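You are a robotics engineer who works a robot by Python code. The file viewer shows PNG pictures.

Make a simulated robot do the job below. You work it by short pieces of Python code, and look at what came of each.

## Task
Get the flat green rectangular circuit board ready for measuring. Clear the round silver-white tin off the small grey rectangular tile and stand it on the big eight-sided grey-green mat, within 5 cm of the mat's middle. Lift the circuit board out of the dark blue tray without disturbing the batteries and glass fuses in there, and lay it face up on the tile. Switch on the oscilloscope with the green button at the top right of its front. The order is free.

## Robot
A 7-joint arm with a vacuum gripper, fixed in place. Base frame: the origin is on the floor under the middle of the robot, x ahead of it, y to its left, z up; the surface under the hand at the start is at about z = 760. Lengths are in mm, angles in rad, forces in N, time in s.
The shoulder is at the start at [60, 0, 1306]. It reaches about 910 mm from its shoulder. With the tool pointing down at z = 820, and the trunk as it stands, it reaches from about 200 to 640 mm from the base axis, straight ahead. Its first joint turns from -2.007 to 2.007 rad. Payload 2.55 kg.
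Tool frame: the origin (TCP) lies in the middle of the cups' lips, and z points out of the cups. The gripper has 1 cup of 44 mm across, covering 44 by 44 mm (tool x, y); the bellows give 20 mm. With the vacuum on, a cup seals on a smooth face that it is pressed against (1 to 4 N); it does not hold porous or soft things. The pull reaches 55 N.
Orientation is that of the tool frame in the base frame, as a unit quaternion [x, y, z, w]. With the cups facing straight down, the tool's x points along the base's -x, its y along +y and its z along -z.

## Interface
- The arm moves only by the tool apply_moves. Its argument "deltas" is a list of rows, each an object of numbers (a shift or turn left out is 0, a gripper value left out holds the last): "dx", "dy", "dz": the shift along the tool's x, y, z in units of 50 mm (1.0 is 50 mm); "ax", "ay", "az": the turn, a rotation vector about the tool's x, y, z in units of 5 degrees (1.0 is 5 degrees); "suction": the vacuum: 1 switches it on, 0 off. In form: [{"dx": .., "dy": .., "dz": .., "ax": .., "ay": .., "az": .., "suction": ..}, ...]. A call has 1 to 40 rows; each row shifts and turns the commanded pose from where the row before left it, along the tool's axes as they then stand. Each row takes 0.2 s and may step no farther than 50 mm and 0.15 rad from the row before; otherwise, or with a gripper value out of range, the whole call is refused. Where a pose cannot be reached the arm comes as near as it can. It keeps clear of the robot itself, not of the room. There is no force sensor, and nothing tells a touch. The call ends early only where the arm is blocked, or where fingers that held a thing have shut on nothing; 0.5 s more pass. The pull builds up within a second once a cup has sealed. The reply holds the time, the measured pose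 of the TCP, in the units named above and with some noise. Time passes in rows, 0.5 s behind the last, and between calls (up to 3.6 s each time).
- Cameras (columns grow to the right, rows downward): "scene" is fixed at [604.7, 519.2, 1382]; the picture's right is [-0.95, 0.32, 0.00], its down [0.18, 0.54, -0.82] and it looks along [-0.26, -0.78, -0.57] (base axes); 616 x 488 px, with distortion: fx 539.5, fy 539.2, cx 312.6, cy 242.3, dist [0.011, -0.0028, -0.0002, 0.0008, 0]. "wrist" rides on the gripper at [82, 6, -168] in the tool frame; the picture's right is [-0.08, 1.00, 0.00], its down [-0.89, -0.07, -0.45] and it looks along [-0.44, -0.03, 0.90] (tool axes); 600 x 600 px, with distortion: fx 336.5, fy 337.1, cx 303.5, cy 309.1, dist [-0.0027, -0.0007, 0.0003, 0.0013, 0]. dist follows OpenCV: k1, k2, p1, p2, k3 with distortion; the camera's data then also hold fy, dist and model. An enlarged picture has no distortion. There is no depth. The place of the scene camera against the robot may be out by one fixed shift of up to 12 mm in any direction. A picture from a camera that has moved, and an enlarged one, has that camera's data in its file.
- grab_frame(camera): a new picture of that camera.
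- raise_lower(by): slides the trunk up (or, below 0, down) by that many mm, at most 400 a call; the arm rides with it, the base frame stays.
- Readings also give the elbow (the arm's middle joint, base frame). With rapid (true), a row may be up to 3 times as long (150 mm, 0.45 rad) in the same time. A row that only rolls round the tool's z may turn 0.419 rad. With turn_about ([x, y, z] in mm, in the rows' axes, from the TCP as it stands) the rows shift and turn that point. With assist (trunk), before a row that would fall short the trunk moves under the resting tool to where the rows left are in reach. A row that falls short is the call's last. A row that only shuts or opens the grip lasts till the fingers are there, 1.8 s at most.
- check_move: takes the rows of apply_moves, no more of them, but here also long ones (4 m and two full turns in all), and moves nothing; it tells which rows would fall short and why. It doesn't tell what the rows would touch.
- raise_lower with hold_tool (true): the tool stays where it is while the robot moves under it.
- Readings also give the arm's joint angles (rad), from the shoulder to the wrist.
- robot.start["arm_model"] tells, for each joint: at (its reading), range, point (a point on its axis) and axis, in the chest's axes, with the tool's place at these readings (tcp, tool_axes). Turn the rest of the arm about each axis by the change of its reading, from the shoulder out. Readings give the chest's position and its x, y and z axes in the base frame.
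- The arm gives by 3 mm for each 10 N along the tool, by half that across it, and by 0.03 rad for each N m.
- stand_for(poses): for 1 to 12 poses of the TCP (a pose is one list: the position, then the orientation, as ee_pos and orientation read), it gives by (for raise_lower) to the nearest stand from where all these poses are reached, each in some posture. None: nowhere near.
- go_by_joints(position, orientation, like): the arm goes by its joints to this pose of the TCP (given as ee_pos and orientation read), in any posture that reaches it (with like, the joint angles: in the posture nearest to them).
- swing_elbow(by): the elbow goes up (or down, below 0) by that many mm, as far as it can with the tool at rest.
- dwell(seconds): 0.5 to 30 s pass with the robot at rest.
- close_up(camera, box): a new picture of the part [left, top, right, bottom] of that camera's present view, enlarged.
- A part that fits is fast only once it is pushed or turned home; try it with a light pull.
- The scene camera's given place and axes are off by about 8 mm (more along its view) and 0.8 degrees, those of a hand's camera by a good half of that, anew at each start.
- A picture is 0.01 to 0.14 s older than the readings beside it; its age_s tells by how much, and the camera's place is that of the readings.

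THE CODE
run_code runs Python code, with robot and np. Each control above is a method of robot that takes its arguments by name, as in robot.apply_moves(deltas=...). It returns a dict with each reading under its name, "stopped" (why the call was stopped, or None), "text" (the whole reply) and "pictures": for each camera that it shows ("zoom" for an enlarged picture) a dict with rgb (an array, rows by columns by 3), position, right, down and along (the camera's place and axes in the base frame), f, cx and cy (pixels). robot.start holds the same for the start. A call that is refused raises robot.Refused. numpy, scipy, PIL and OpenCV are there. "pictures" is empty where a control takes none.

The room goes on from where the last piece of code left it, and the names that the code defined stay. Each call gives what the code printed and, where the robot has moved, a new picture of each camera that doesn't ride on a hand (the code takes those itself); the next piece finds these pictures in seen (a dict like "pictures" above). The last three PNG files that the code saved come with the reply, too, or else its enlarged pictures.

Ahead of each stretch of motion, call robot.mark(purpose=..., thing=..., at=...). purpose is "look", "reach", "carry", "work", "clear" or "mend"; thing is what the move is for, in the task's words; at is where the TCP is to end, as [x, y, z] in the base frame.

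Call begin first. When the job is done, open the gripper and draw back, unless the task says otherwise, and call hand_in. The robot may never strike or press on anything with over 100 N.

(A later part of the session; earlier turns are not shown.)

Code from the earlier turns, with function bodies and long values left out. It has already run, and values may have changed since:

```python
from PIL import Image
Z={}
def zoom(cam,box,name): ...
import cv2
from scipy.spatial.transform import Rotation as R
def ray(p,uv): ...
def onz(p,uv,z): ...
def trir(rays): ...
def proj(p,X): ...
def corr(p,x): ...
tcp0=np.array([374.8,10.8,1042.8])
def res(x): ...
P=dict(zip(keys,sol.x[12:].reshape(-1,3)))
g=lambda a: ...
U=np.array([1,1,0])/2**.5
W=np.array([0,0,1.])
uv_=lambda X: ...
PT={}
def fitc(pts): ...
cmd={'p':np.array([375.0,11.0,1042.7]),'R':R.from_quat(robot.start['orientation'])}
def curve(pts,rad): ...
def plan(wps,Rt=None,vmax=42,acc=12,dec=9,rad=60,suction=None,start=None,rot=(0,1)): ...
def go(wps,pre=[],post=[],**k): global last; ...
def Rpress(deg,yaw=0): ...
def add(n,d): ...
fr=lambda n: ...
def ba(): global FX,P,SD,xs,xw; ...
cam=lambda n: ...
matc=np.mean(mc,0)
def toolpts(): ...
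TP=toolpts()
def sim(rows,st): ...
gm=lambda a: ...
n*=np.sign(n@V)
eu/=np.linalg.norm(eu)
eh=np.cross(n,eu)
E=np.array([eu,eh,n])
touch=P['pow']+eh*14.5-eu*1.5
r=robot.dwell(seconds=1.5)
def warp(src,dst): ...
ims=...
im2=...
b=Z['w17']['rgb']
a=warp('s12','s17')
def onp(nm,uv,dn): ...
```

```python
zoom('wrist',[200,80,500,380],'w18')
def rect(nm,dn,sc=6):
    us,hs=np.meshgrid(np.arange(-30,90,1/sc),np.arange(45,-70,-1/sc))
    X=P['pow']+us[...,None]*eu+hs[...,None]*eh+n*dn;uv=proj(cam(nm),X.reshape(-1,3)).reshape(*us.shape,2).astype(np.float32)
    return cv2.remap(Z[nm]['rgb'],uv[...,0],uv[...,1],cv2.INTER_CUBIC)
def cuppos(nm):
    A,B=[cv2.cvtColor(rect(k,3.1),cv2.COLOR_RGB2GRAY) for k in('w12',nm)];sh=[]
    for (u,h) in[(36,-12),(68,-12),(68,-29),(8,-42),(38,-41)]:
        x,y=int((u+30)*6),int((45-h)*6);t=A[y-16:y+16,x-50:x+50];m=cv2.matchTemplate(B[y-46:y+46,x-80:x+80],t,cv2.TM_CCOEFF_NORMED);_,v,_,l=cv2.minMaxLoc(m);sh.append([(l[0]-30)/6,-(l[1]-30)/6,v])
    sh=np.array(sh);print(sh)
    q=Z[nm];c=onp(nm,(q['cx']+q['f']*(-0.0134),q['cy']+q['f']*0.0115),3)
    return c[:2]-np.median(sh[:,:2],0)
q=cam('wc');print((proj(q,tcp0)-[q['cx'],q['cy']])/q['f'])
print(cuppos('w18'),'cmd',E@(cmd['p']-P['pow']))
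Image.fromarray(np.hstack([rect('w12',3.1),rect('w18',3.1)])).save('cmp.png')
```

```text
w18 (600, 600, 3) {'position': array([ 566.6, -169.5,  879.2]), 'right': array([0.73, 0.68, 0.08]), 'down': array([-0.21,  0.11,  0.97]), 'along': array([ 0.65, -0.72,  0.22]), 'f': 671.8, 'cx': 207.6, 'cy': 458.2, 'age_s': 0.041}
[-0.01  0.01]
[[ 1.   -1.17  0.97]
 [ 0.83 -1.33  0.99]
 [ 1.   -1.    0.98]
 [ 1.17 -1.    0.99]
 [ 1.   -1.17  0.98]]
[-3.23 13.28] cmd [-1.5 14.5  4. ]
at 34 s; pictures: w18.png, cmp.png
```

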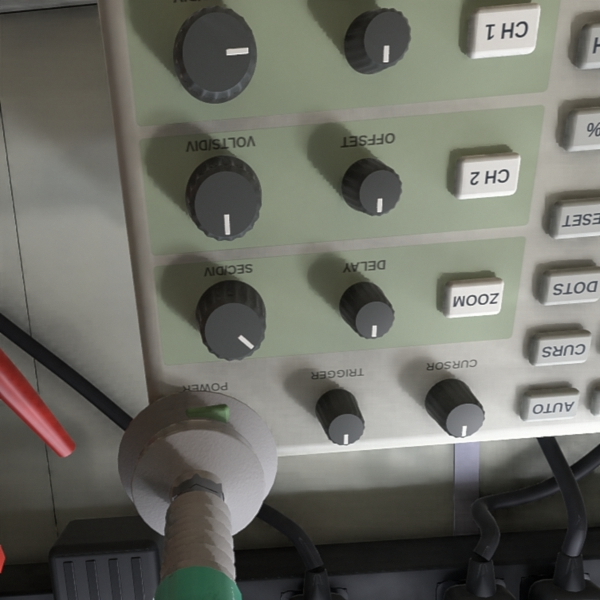

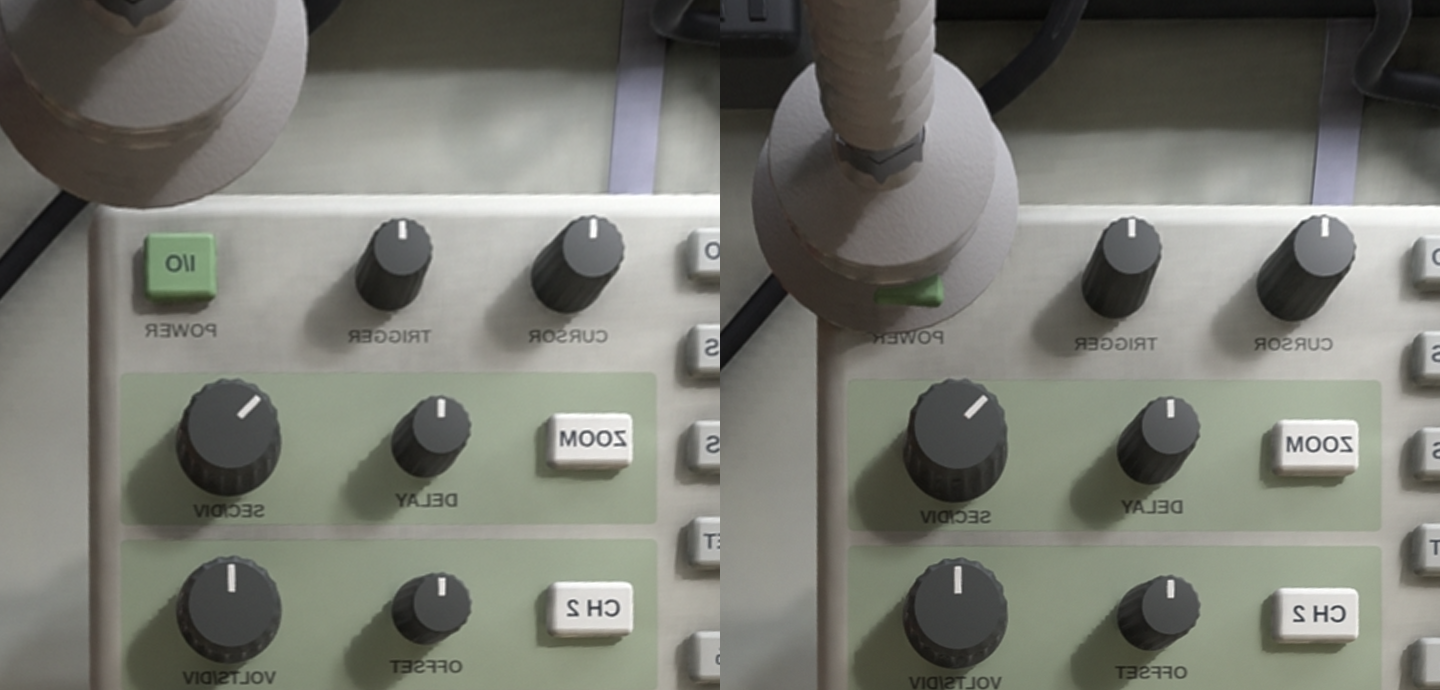

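```python
pp=lambda a,b,c:P['pow']+eu*a+eh*b+n*c
robot.mark(purpose='mend',thing='green power button of the oscilloscope',at=[float(v) for v in pp(0.2,4,3)])
go([pp(-1.5,14.5,-6),pp(0.2,4,-6),pp(0.2,4,3)],suction=0,acc=5,dec=2.5,vmax=7,rad=4)
print(E@(np.array(last['ee_pos'])-P['pow']))
zoom('scene',[0,180,170,350],'s19')
zoom('scene',[80,192,125,237],'s19b')
zoom('wrist',[200,80,500,380],'w19');print(cuppos('w19'))
```

```text
6 rows; aim [ 687.9  -300.73  912.6 ] [0.3058, 0.7204, -0.2432, 0.573]
time: 35.6
ee_pos: [687.5, -301.4, 910.0]
orientation: [0.306, 0.723, -0.241, 0.571]
joint angles: [0.25, 1.29, 1.0, 0.244, -2.395, 0.846, 2.735]
elbow: [295.1, -58.0, 1215.3]
joints allow a turn about the tool's z of: [0.349, -5.76]
trunk travel left (down, up): [-858.0, 132.0]
chest position: [2.1, -0.2, 1301.3]
chest axes: [[1.0, 0.0, -0.0013], [0.0, 1.0, -0.0005], [0.0013, 0.0005, 1.0]]
[-0.55  1.55  3.89]
s19 (488, 616, 3) {'position': array([ 604.7,  519.2, 1382. ]), 'right': array([-0.95,  0.32,  0.  ]), 'down': array([ 0.18,  0.54, -0.82]), 'along': array([-0.26, -0.78, -0.57]), 'f': 1547.2, 'cx': 893.3, 'cy': 178.6, 'age_s': 0.073}
s19b (488, 616, 3) {'position': array([ 604.7,  519.2, 1382. ]), 'right': array([-0.95,  0.32,  0.  ]), 'down': array([ 0.18,  0.54, -0.82]), 'along': array([-0.26, -0.78, -0.57]), 'f': 5843.1, 'cx': 2581.5, 'cy': 544.7, 'age_s': 0.073}
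w19 (600, 600, 3) {'position': array([ 563.6, -165.2,  869.7]), 'right': array([0.73, 0.68, 0.08]), 'down': array([-0.21,  0.11,  0.97]), 'along': array([ 0.65, -0.72,  0.22]), 'f': 671.8, 'cx': 207.6, 'cy': 458.2, 'age_s': 0.046}
[[ 0.33 -0.33  0.98]
 [ 0.5  -0.33  0.99]
 [ 0.67  0.    0.99]
 [ 0.17 -0.33  0.99]
 [ 0.33 -0.5   0.99]]
[-1.91  3.22]
at 36 s; pictures: scene, s19.png, s19b.png, w19.png
```

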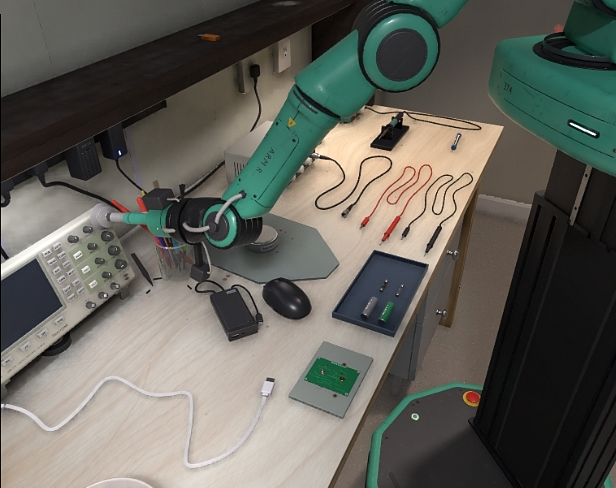

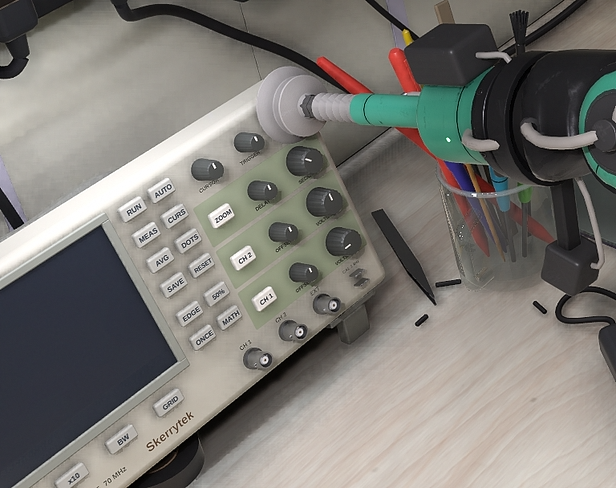

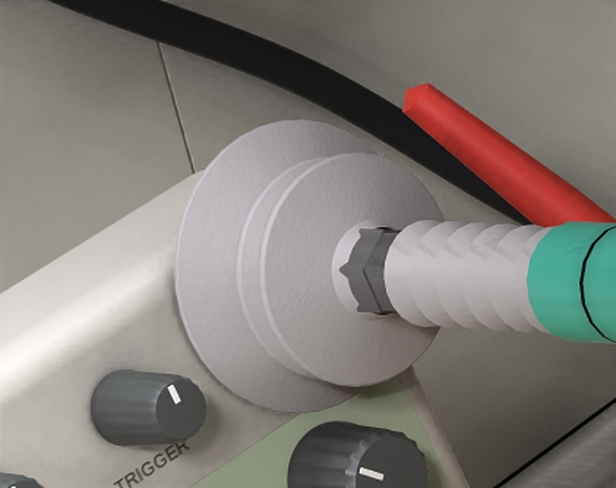

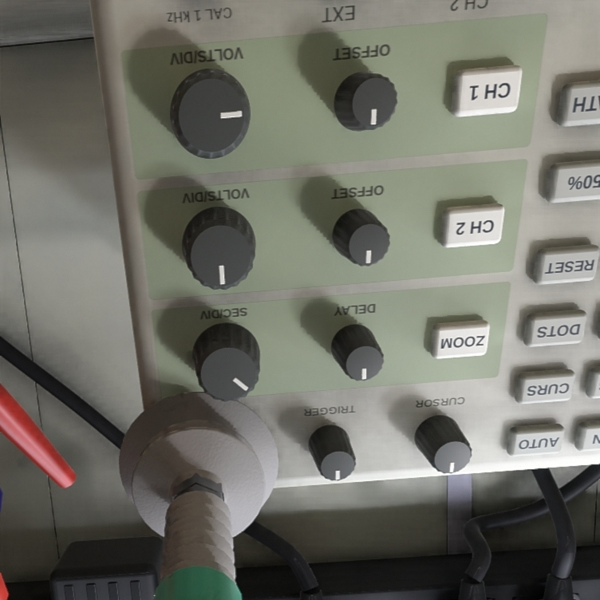

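```python
def stemx(nm):
    a=Z[nm]['rgb'].astype(int);m=(a[...,1]>a[...,0]+50)&(a[...,2]>a[...,0]+35);return np.where(m.sum(0)>12)[0].min()
def scope_shift(nm):
    A,B=[cv2.cvtColor(Z[k]['rgb'],cv2.COLOR_RGB2GRAY) for k in('s13b',nm)]
    m=cv2.matchTemplate(B[330:488,50:250],A[365:450,85:212],cv2.TM_CCOEFF_NORMED);l=cv2.minMaxLoc(m)[3];return l[0]-35,l[1]-35
def push(d,tag):
    go([pp(0.2,4,d)],suction=0,acc=3,dec=2.5,vmax=3)
    print(E@(np.array(last['ee_pos'])-P['pow']))
    zoom('scene',[0,180,170,350],'s'+tag);zoom('scene',[80,192,125,237],'s'+tag+'b');zoom('wrist',[200,80,500,380],'w'+tag)
    print('advance',(stemx('s19b')-stemx('s'+tag+'b'))/4.6,'cmd',d-3,'scope',scope_shift('s'+tag+'b'))
print(robot.check_move(deltas=plan([pp(0.2,4,26)])[0])['text'])
robot.mark(purpose='work',thing='green power button of the oscilloscope',at=[float(v) for v in pp(0.2,4,7)])
push(7,'20')
```

```text
every row is in reach
3 rows; aim [ 690.57 -303.51  911.54] [0.3058, 0.7204, -0.2432, 0.573]
time: 36.7
ee_pos: [690.3, -303.8, 910.3]
orientation: [0.305, 0.723, -0.241, 0.571]
joint angles: [0.253, 1.312, 0.977, 0.236, -2.395, 0.838, 2.728]
elbow: [295.9, -62.7, 1210.7]
joints allow a turn about the tool's z of: [0.349, -5.76]
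trunk travel left (down, up): [-858.0, 132.0]
chest position: [1.9, -0.1, 1301.3]
chest axes: [[1.0, 0.0, -0.0012], [0.0, 1.0, -0.0006], [0.0012, 0.0006, 1.0]]
[-0.2   2.81  7.35]
s20 (488, 616, 3) {'position': array([ 604.7,  519.2, 1382. ]), 'right': array([-0.95,  0.32,  0.  ]), 'down': array([ 0.18,  0.54, -0.82]), 'along': array([-0.26, -0.78, -0.57]), 'f': 1547.2, 'cx': 893.3, 'cy': 178.6, 'age_s': 0.06}
s20b (488, 616, 3) {'position': array([ 604.7,  519.2, 1382. ]), 'right': array([-0.95,  0.32,  0.  ]), 'down': array([ 0.18,  0.54, -0.82]), 'along': array([-0.26, -0.78, -0.57]), 'f': 5843.1, 'cx': 2581.5, 'cy': 544.7, 'age_s': 0.06}
w20 (600, 600, 3) {'position': array([ 566.9, -168.2,  868.2]), 'right': array([0.73, 0.68, 0.08]), 'down': array([-0.21,  0.11,  0.97]), 'along': array([ 0.65, -0.72,  0.22]), 'f': 671.8, 'cx': 207.6, 'cy': 458.2, 'age_s': 0.033}
advance 4.130434782608696 cmd 4 scope (0, 0)
at 37 s; pictures: scene, s20.png, s20b.png, w20.png
```

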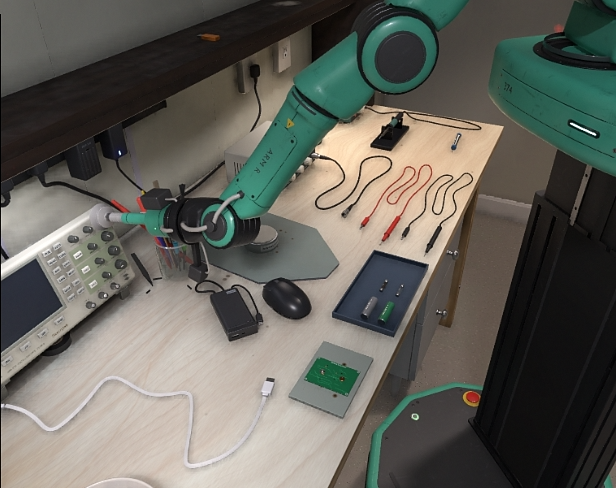

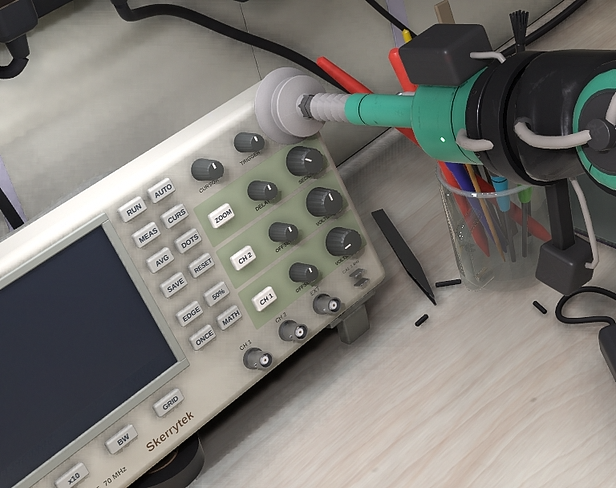

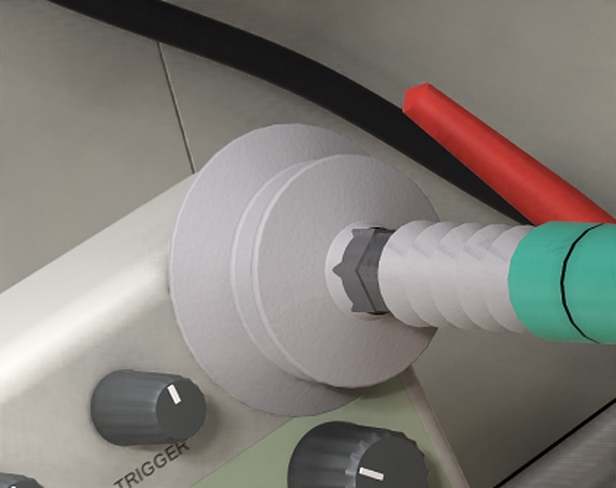

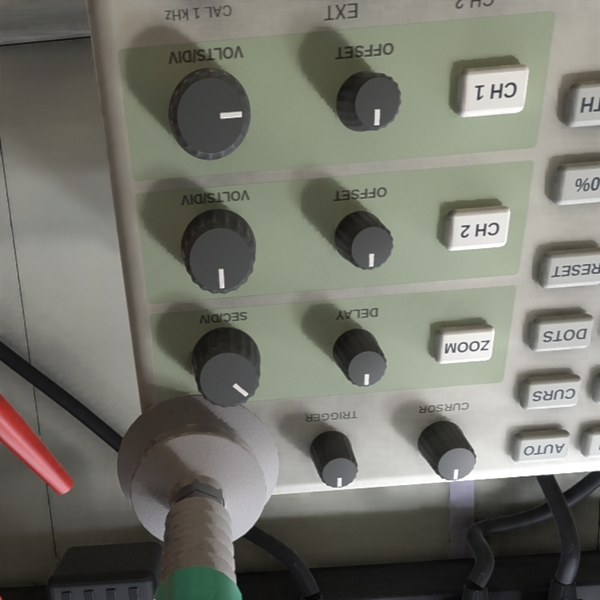

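```python
for pitch,roll in[(8,12),(8,8),(10,12),(10,0)]:
    Rq=Rpress(pitch,-1)*R.from_euler('z',roll,degrees=True);xq=Rq.apply([1,0,0]);zq=Rq.apply([0,0,1])
    t0=pp(1.7,2.0,1.4)-xq*20.5
    rows,e=plan([pp(0.2,4,-7),t0-zq*9,t0+zq*6],Rt=Rq,acc=5,dec=3,vmax=8,rad=5,rot=(0.2,0.7))
    r2,_=plan([t0+zq*26],start=e,vmax=5)
    print(pitch,roll,E@(t0-P['pow']),robot.check_move(deltas=rows+r2)['text'])
    print([min((round(np.linalg.norm(Rc.apply(TP)+p-v,axis=1).min()),k) for k,v in PT.items()) for p,Rc in sim(rows+r2,cmd)])
```

```text
8 12 [-2.56 21.89 -1.19] every row is in reach
[(21, 'stick'), (21, 'stick'), (20, 'stick'), (21, 'stick'), (23, 'stick'), (24, 'red1'), (22, 'red1'), (21, 'red1'), (18, 'stick'), (14, 'stick'), (11, 'stick'), (9, 'stick')]
8 8 [-1.15 22.13 -1.22] every row is in reach
[(21, 'stick'), (21, 'stick'), (20, 'stick'), (23, 'stick'), (25, 'stick'), (25, 'red1'), (23, 'red1'), (22, 'stick'), (18, 'stick'), (14, 'stick'), (11, 'stick'), (10, 'stick')]
10 12 [-2.56 21.96 -0.49] every row is in reach
[(21, 'stick'), (21, 'stick'), (20, 'stick'), (23, 'stick'), (26, 'stick'), (24, 'red1'), (22, 'red1'), (21, 'red1'), (19, 'stick'), (16, 'stick'), (13, 'stick'), (11, 'stick'), (11, 'stick')]
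10 0 [ 1.71 22.41 -0.54] every row is in reach
[(21, 'stick'), (21, 'stick'), (23, 'stick'), (27, 'stick'), (31, 'red1'), (27, 'red1'), (26, 'red1'), (25, 'red1'), (22, 'stick'), (19, 'stick'), (17, 'stick'), (16, 'stick'), (15, 'stick')]
at 37 s; pictures: scene
```

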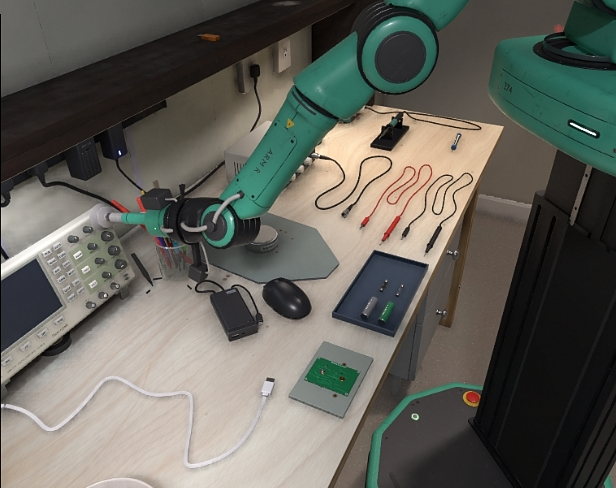

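```python
Rq=Rpress(8,-1)*R.from_euler('z',10,degrees=True);xq=Rq.apply([1,0,0]);zq=Rq.apply([0,0,1])
t0=pp(1.7,2.0,1.4)-xq*20.5
robot.mark(purpose='mend',thing='green power button of the oscilloscope',at=[float(v) for v in t0-zq*5])
go([pp(0.2,4,-7),t0-zq*5],Rt=Rq,acc=5,dec=4,vmax=10,rad=5,rot=(0.3,1),suction=0)
print(E@(np.array(last['ee_pos'])+xq*20.5-P['pow']))
zoom('scene',[0,180,170,350],'s21');zoom('scene',[80,192,125,237],'s21b');zoom('wrist',[200,80,500,380],'w21')
print(cuppos('w21'))
```

```text
5 rows; aim [ 683.49 -299.13  931.79] [0.3543, 0.6664, -0.2027, 0.6239]
time: 38.1
ee_pos: [683.0, -300.1, 930.1]
orientation: [0.357, 0.667, -0.201, 0.622]
joint angles: [0.241, 1.288, 1.061, 0.188, -2.428, 0.934, 2.934]
elbow: [289.3, -58.5, 1211.0]
joints allow a turn about the tool's z of: [0.0, -5.934]
trunk travel left (down, up): [-858.0, 132.0]
chest position: [2.1, -0.2, 1301.3]
chest axes: [[1.0, 0.0, -0.0013], [0.0, 1.0, -0.0004], [0.0013, 0.0004, 1.0]]
[ 0.66 -0.18 -2.76]
s21 (488, 616, 3) {'position': array([ 604.7,  519.2, 1382. ]), 'right': array([-0.95,  0.32,  0.  ]), 'down': array([ 0.18,  0.54, -0.82]), 'along': array([-0.26, -0.78, -0.57]), 'f': 1547.2, 'cx': 893.3, 'cy': 178.6, 'age_s': 0.064}
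s21b (488, 616, 3) {'position': array([ 604.7,  519.2, 1382. ]), 'right': array([-0.95,  0.32,  0.  ]), 'down': array([ 0.18,  0.54, -0.82]), 'along': array([-0.26, -0.78, -0.57]), 'f': 5843.1, 'cx': 2581.5, 'cy': 544.7, 'age_s': 0.064}
w21 (600, 600, 3) {'position': array([ 574.8, -158.1,  875.3]), 'right': array([0.72, 0.65, 0.25]), 'down': array([-0.38,  0.07,  0.92]), 'along': array([ 0.58, -0.76,  0.3 ]), 'f': 671.8, 'cx': 207.6, 'cy': 458.2, 'age_s': 0.038}
[[ 0.17  0.    0.96]
 [ 0.   -0.17  0.98]
 [ 0.    0.33  0.98]
 [ 0.33  0.17  0.99]
 [ 0.17  0.17  0.99]]
[-4.99 25.44]
at 38 s; pictures: scene, s21.png, s21b.png, w21.png
```

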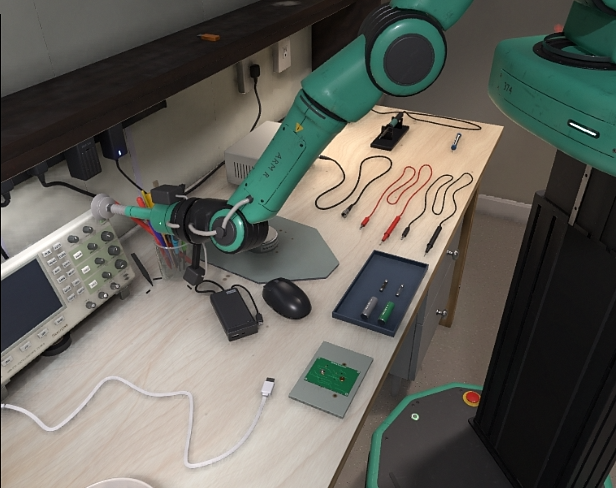

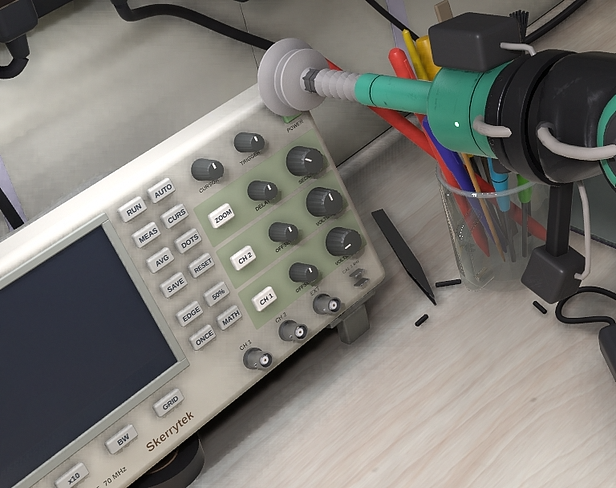

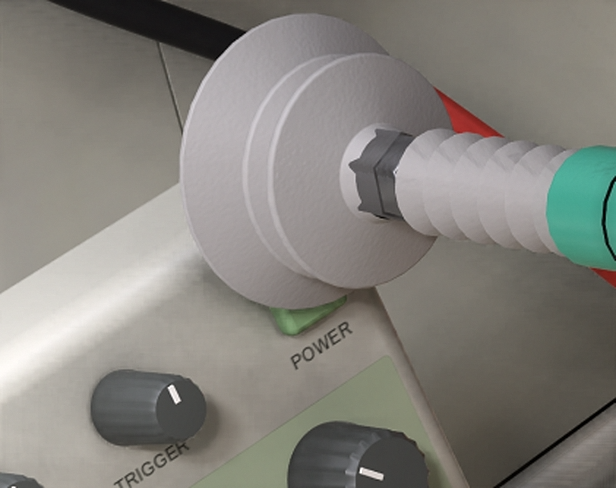

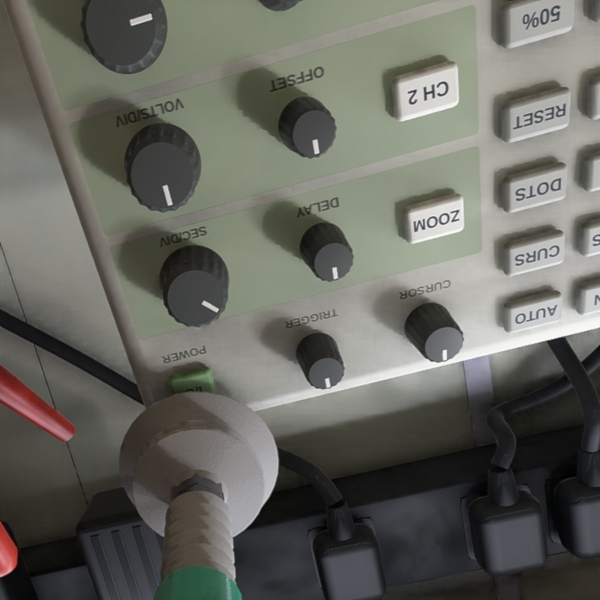

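```python
def push2(d,tag):
    robot.mark(purpose='work',thing='green power button of the oscilloscope',at=[float(v) for v in t0+zq*d])
    go([t0+zq*d],suction=0,acc=4,dec=3,vmax=4)
    print(E@(np.array(last['ee_pos'])+xq*20.5-P['pow']))
    zoom('scene',[0,180,170,350],'s'+tag);zoom('scene',[80,192,125,237],'s'+tag+'b');zoom('wrist',[240,240,380,380],'w'+tag)
    print('advance',(stemx('s21b')-stemx('s'+tag+'b'))/4.7,'cmd',d+5,'scope',scope_shift('s'+tag+'b'))
push2(7,'22')
```

```text
4 rows; aim [ 691.75 -307.67  930.12] [0.3543, 0.6664, -0.2027, 0.6239]
time: 39.1
ee_pos: [691.5, -307.5, 929.2]
orientation: [0.355, 0.668, -0.201, 0.622]
joint angles: [0.253, 1.342, 0.997, 0.169, -2.428, 0.908, 2.916]
elbow: [292.9, -62.5, 1200.6]
joints allow a turn about the tool's z of: [0.0, -5.934]
trunk travel left (down, up): [-858.0, 132.0]
chest position: [1.9, -0.0, 1301.3]
chest axes: [[1.0, 0.0, -0.0011], [0.0, 1.0, -0.0006], [0.0011, 0.0006, 1.0]]
[1.66 1.94 8.3 ]
s22 (488, 616, 3) {'position': array([ 604.7,  519.2, 1382. ]), 'right': array([-0.95,  0.32,  0.  ]), 'down': array([ 0.18,  0.54, -0.82]), 'along': array([-0.26, -0.78, -0.57]), 'f': 1547.2, 'cx': 893.3, 'cy': 178.6, 'age_s': 0.068}
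s22b (488, 616, 3) {'position': array([ 604.7,  519.2, 1382. ]), 'right': array([-0.95,  0.32,  0.  ]), 'down': array([ 0.18,  0.54, -0.82]), 'along': array([-0.26, -0.78, -0.57]), 'f': 5843.1, 'cx': 2581.5, 'cy': 544.7, 'age_s': 0.068}
w22 (600, 600, 3) {'position': array([ 582.7, -164.3,  873.7]), 'right': array([0.72, 0.65, 0.25]), 'down': array([-0.38,  0.07,  0.92]), 'along': array([ 0.58, -0.76,  0.3 ]), 'f': 1441.8, 'cx': 272.5, 'cy': 296.0, 'age_s': 0.041}
advance 13.404255319148936 cmd 12 scope (0, 0)
at 39 s; pictures: scene, s22.png, s22b.png, w22.png
```

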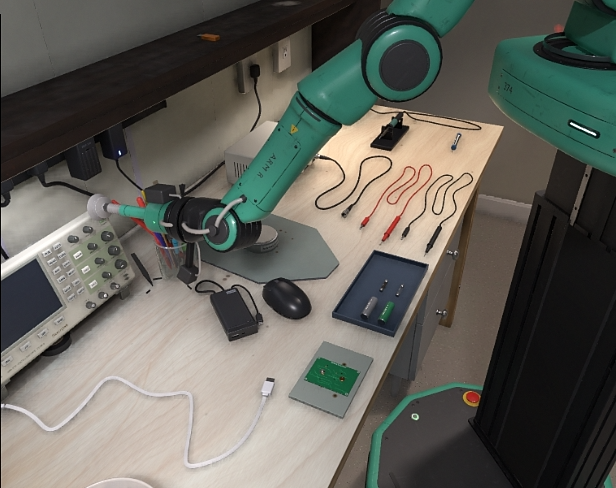

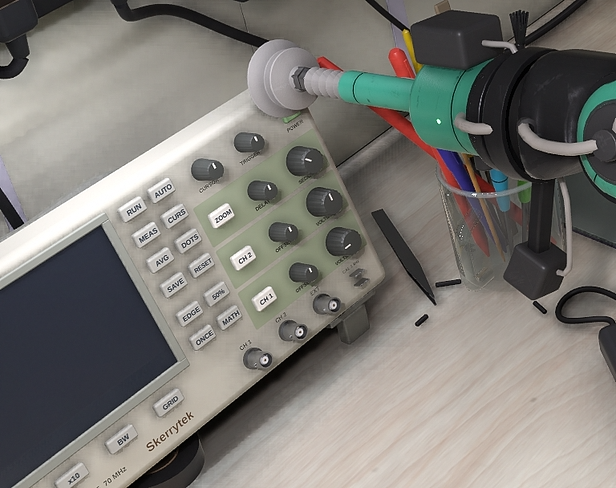

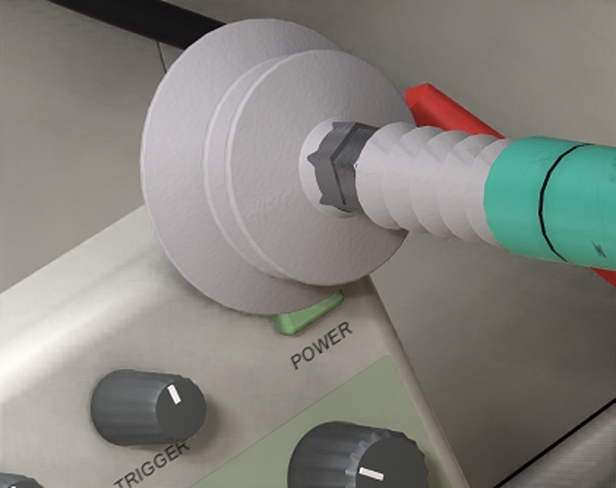

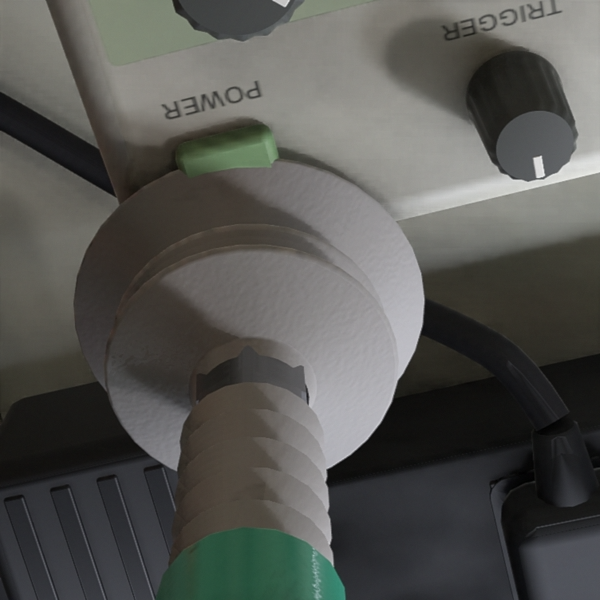

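```python
push2(15,'23')
ims=[cv2.resize(warp(k,'s15b')[230:380,240:390],None,fx=2.6,fy=2.6,interpolation=cv2.INTER_CUBIC) for k in['s12b','s21b','s22b','s23b']]
Image.fromarray(np.hstack(ims)).save('cmp.png')
```

```text
3 rows; aim [ 697.25 -313.37  929.01] [0.3543, 0.6664, -0.2027, 0.6239]
time: 39.8
ee_pos: [695.6, -312.8, 928.4]
orientation: [0.355, 0.668, -0.202, 0.622]
joint angles: [0.262, 1.375, 0.956, 0.161, -2.429, 0.892, 2.908]
elbow: [294.9, -64.1, 1195.9]
joints allow a turn about the tool's z of: [0.0, -5.934]
trunk travel left (down, up): [-858.0, 132.0]
chest position: [1.6, 0.2, 1301.3]
chest axes: [[1.0, 0.0, -0.0009], [0.0, 1.0, -0.0007], [0.0009, 0.0007, 1.0]]
[ 0.94  2.94 14.94]
s23 (488, 616, 3) {'position': array([ 604.7,  519.2, 1382. ]), 'right': array([-0.95,  0.32,  0.  ]), 'down': array([ 0.18,  0.54, -0.82]), 'along': array([-0.26, -0.78, -0.57]), 'f': 1547.2, 'cx': 893.3, 'cy': 178.6, 'age_s': 0.087}
s23b (488, 616, 3) {'position': array([ 604.7,  519.2, 1382. ]), 'right': array([-0.95,  0.32,  0.  ]), 'down': array([ 0.18,  0.54, -0.82]), 'along': array([-0.26, -0.78, -0.57]), 'f': 5843.1, 'cx': 2581.5, 'cy': 544.7, 'age_s': 0.087}
w23 (600, 600, 3) {'position': array([ 586.9, -169. ,  873.1]), 'right': array([0.72, 0.65, 0.25]), 'down': array([-0.38,  0.07,  0.92]), 'along': array([ 0.58, -0.76,  0.3 ]), 'f': 1441.8, 'cx': 272.5, 'cy': 296.0, 'age_s': 0.027}
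advance 20.425531914893615 cmd 20 scope (0, 0)
at 40 s; pictures: scene, s23b.png, w23.png, cmp.png
```

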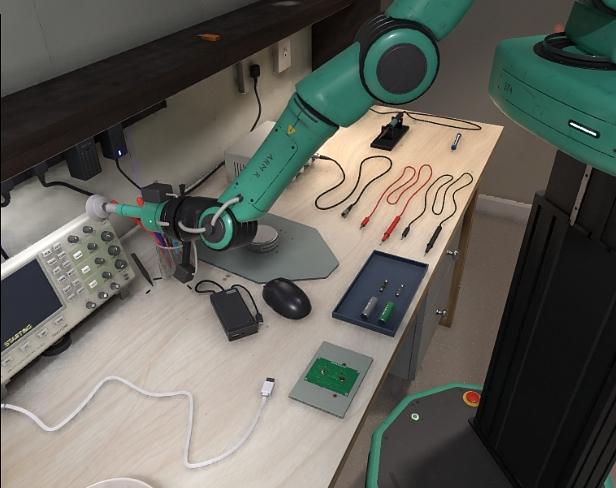

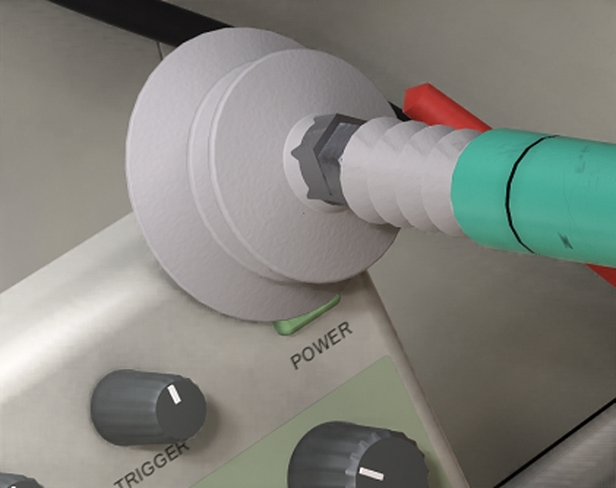

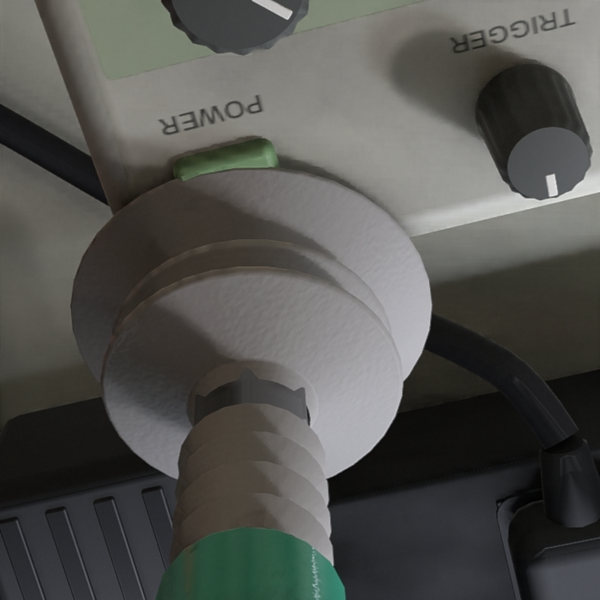

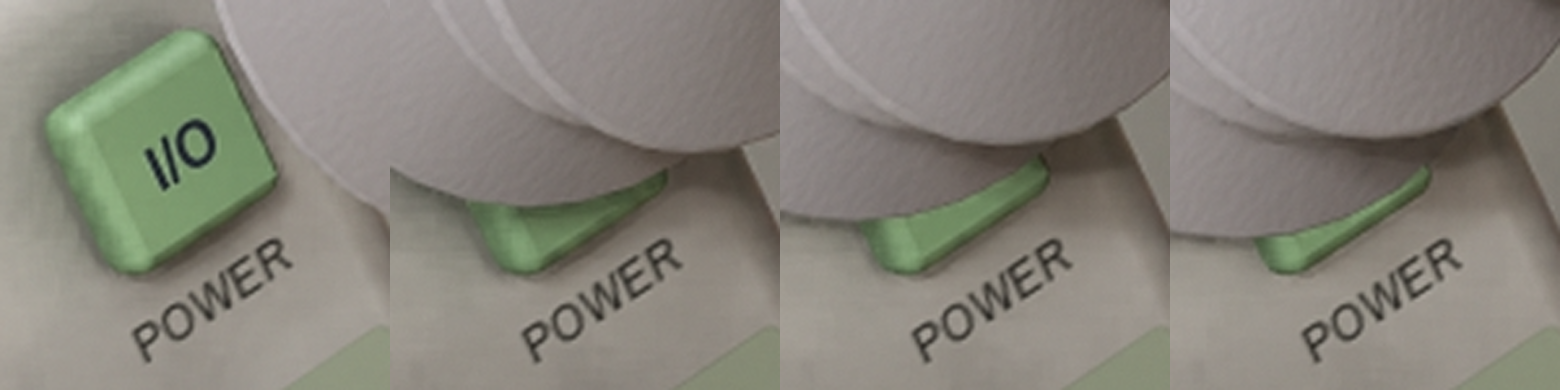

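```python
end=t0-zq*110+U*25+W*15
kw=dict(Rt=Rpress(28,-1),acc=9,dec=8,vmax=28,rad=25,rot=(0.15,1),suction=0)
rows,e=plan([t0-zq*25,end],**kw)
ck=robot.check_move(deltas=rows)['text'];print(ck)
cl=[min(np.linalg.norm(Rc.apply(TP)+p-v,axis=1).min() for k,v in PT.items()) for p,Rc in sim(rows,cmd)];print(np.array(cl))
if 'every row' in ck and min(cl)>12:
    robot.mark(purpose='clear',thing='green power button of the oscilloscope',at=[float(v) for v in end])
    go([t0-zq*25,end],**kw)
    zoom('scene',[0,170,210,380],'s24')
    zoom('scene',[270,240,450,425],'s24t')
    Z['w24']=robot.grab_frame(camera='wrist')['pictures']['wrist'];Image.fromarray(Z['w24']['rgb'][::-1,::-1]).resize((1000,1000),Image.LANCZOS).save('w24.png')
```

```text
every row is in reach
[19.49 24.8  33.29 37.26 38.56 46.62 54.75 58.19]
8 rows; aim [ 628.94 -206.65  961.4 ] [0.3349, 0.789, -0.2012, 0.4741]
time: 41.9
ee_pos: [627.8, -207.7, 959.2]
orientation: [0.339, 0.788, -0.2, 0.473]
joint angles: [0.087, 0.527, 1.525, 0.525, -2.063, 0.716, 2.587]
elbow: [261.1, -17.4, 1337.8]
joints allow a turn about the tool's z of: [0.524, -5.934]
trunk travel left (down, up): [-858.0, 132.0]
chest position: [0.8, 1.9, 1305.3]
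chest axes: [[1.0, 0.0, -0.0009], [0.0, 1.0, -0.0009], [0.0009, 0.0009, 1.0]]
s24 (488, 616, 3) {'position': array([ 604.7,  519.2, 1382. ]), 'right': array([-0.95,  0.32,  0.  ]), 'down': array([ 0.18,  0.54, -0.82]), 'along': array([-0.26, -0.78, -0.57]), 'f': 1253.0, 'cx': 723.5, 'cy': 167.8, 'age_s': 0.077}
s24t (488, 616, 3) {'position': array([ 604.7,  519.2, 1382. ]), 'right': array([-0.95,  0.32,  0.  ]), 'down': array([ 0.18,  0.54, -0.82]), 'along': array([-0.26, -0.78, -0.57]), 'f': 1423.0, 'cx': 183.2, 'cy': 5.9, 'age_s': 0.077}
at 42 s; pictures: scene, s24.png, s24t.png, w24.png
```

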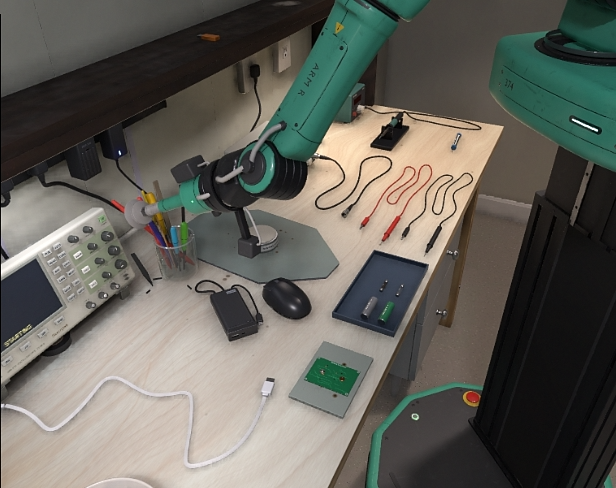

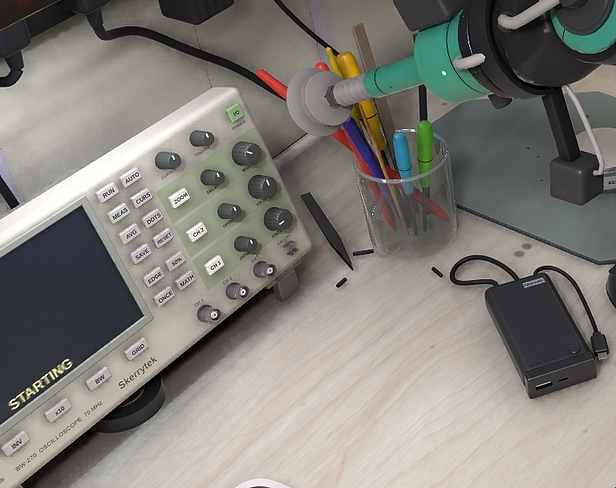

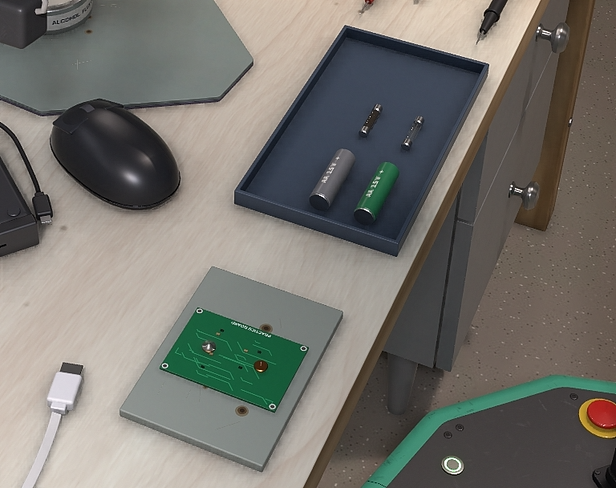

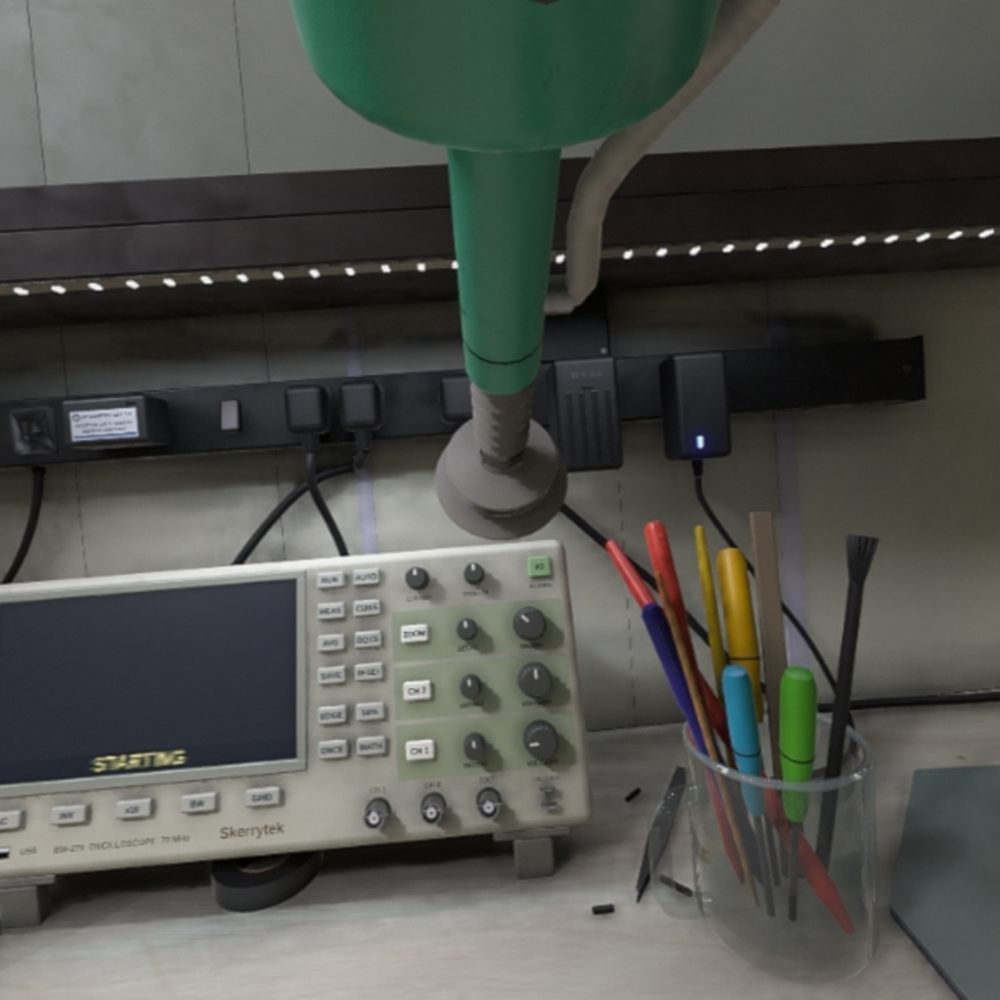

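```python
robot.dwell(seconds=4)
zoom('scene',[0,170,290,400],'s25')
zoom('scene',[345,230,445,330],'s25b');zoom('scene',[40,195,165,320],'s25o')
Image.fromarray(np.vstack([np.hstack([Z['sb']['rgb'],Z['s25b']['rgb']]),np.hstack([Z['so']['rgb'],Z['s25o']['rgb']])])).save('cmp.png')
Image.fromarray(robot.grab_frame(camera='wrist')['pictures']['wrist']['rgb'][::-1,::-1]).save('w25.png')
Image.fromarray(Z['s25']['rgb']).save('s25.png')
t=onz(cam('s6'),(280,240),789.3);print('tin',t,'from the middle',np.linalg.norm((t-matc)[:2]))
```

```text
s25 (488, 616, 3) {'position': array([ 604.7,  519.2, 1382. ]), 'right': array([-0.95,  0.32,  0.  ]), 'down': array([ 0.18,  0.54, -0.82]), 'along': array([-0.26, -0.78, -0.57]), 'f': 1143.9, 'cx': 660.4, 'cy': 153.2, 'age_s': 0.09}
s25b (488, 616, 3) {'position': array([ 604.7,  519.2, 1382. ]), 'right': array([-0.95,  0.32,  0.  ]), 'down': array([ 0.18,  0.54, -0.82]), 'along': array([-0.26, -0.78, -0.57]), 'f': 2630.1, 'cx': -93.4, 'cy': 60.1, 'age_s': 0.09}
s25o (488, 616, 3) {'position': array([ 604.7,  519.2, 1382. ]), 'right': array([-0.95,  0.32,  0.  ]), 'down': array([ 0.18,  0.54, -0.82]), 'along': array([-0.26, -0.78, -0.57]), 'f': 2104.4, 'cx': 1126.6, 'cy': 184.4, 'age_s': 0.09}
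tin [ 413.38 -339.51  789.3 ] from the middle 9.676284732143843
at 46 s; pictures: scene, cmp.png, w25.png, s25.png
```

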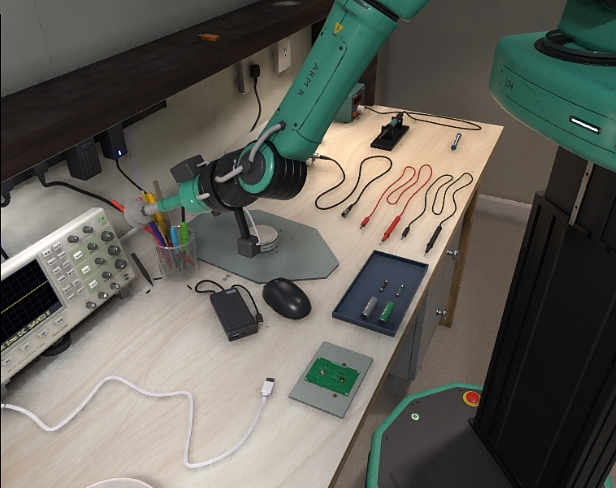

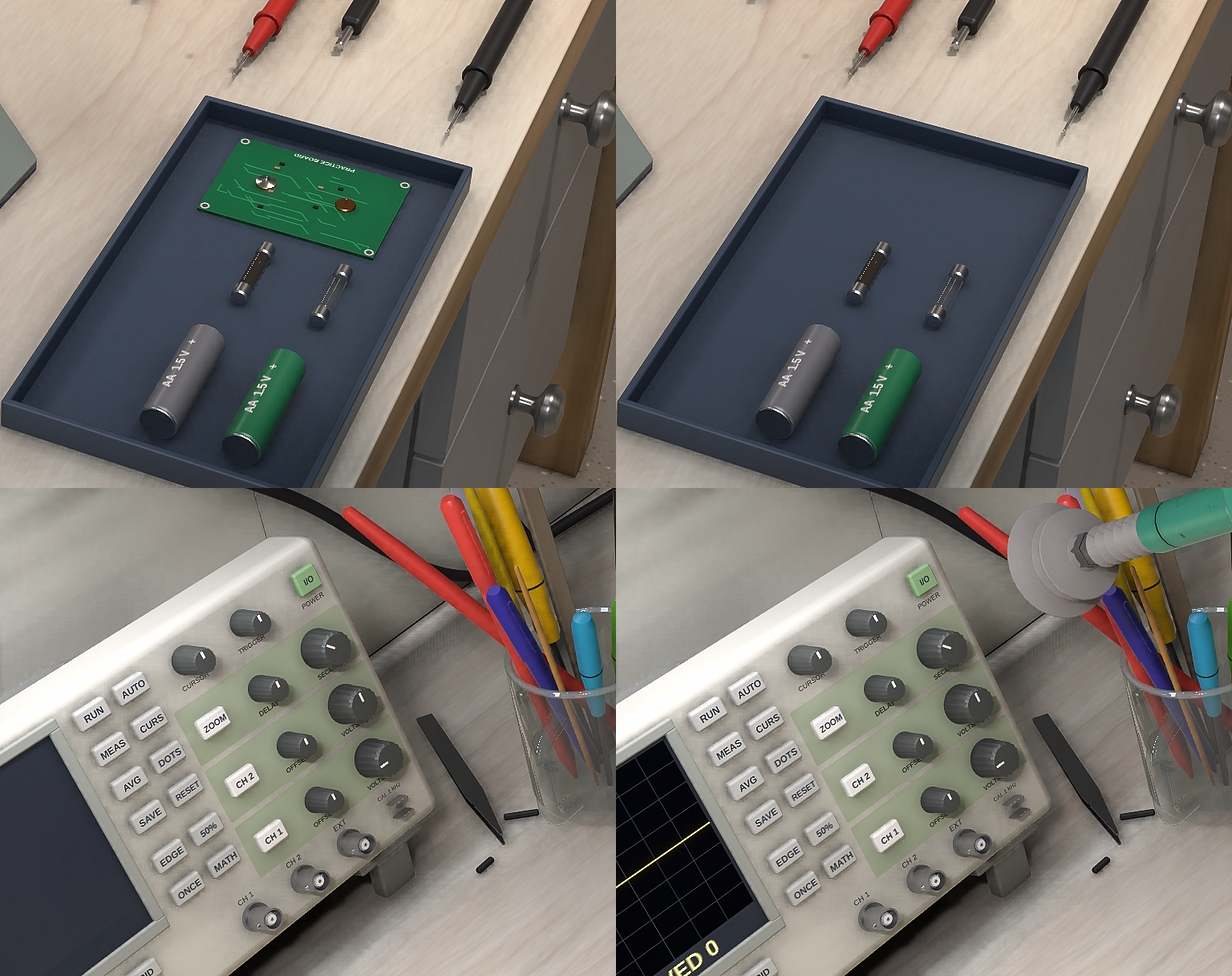

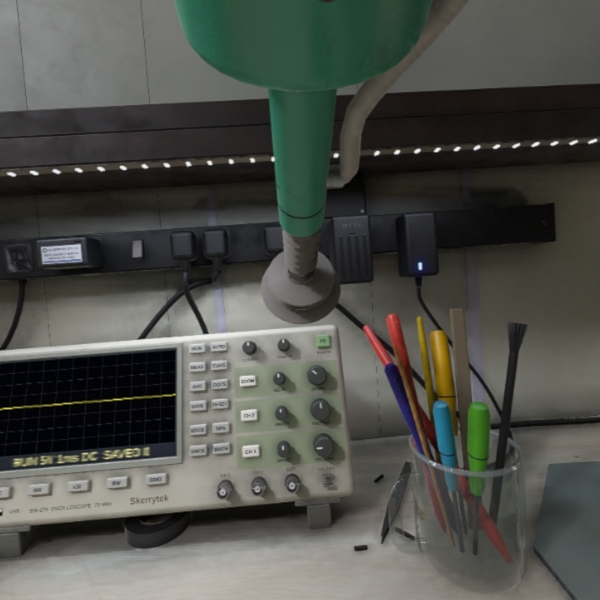

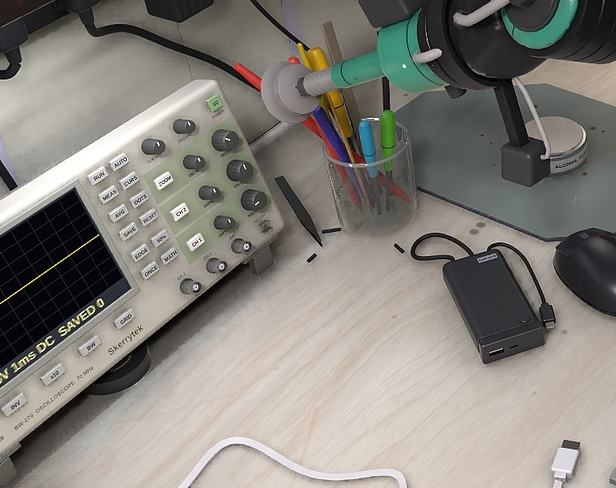

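Request:
hand_in()

```text
Handed in.
```

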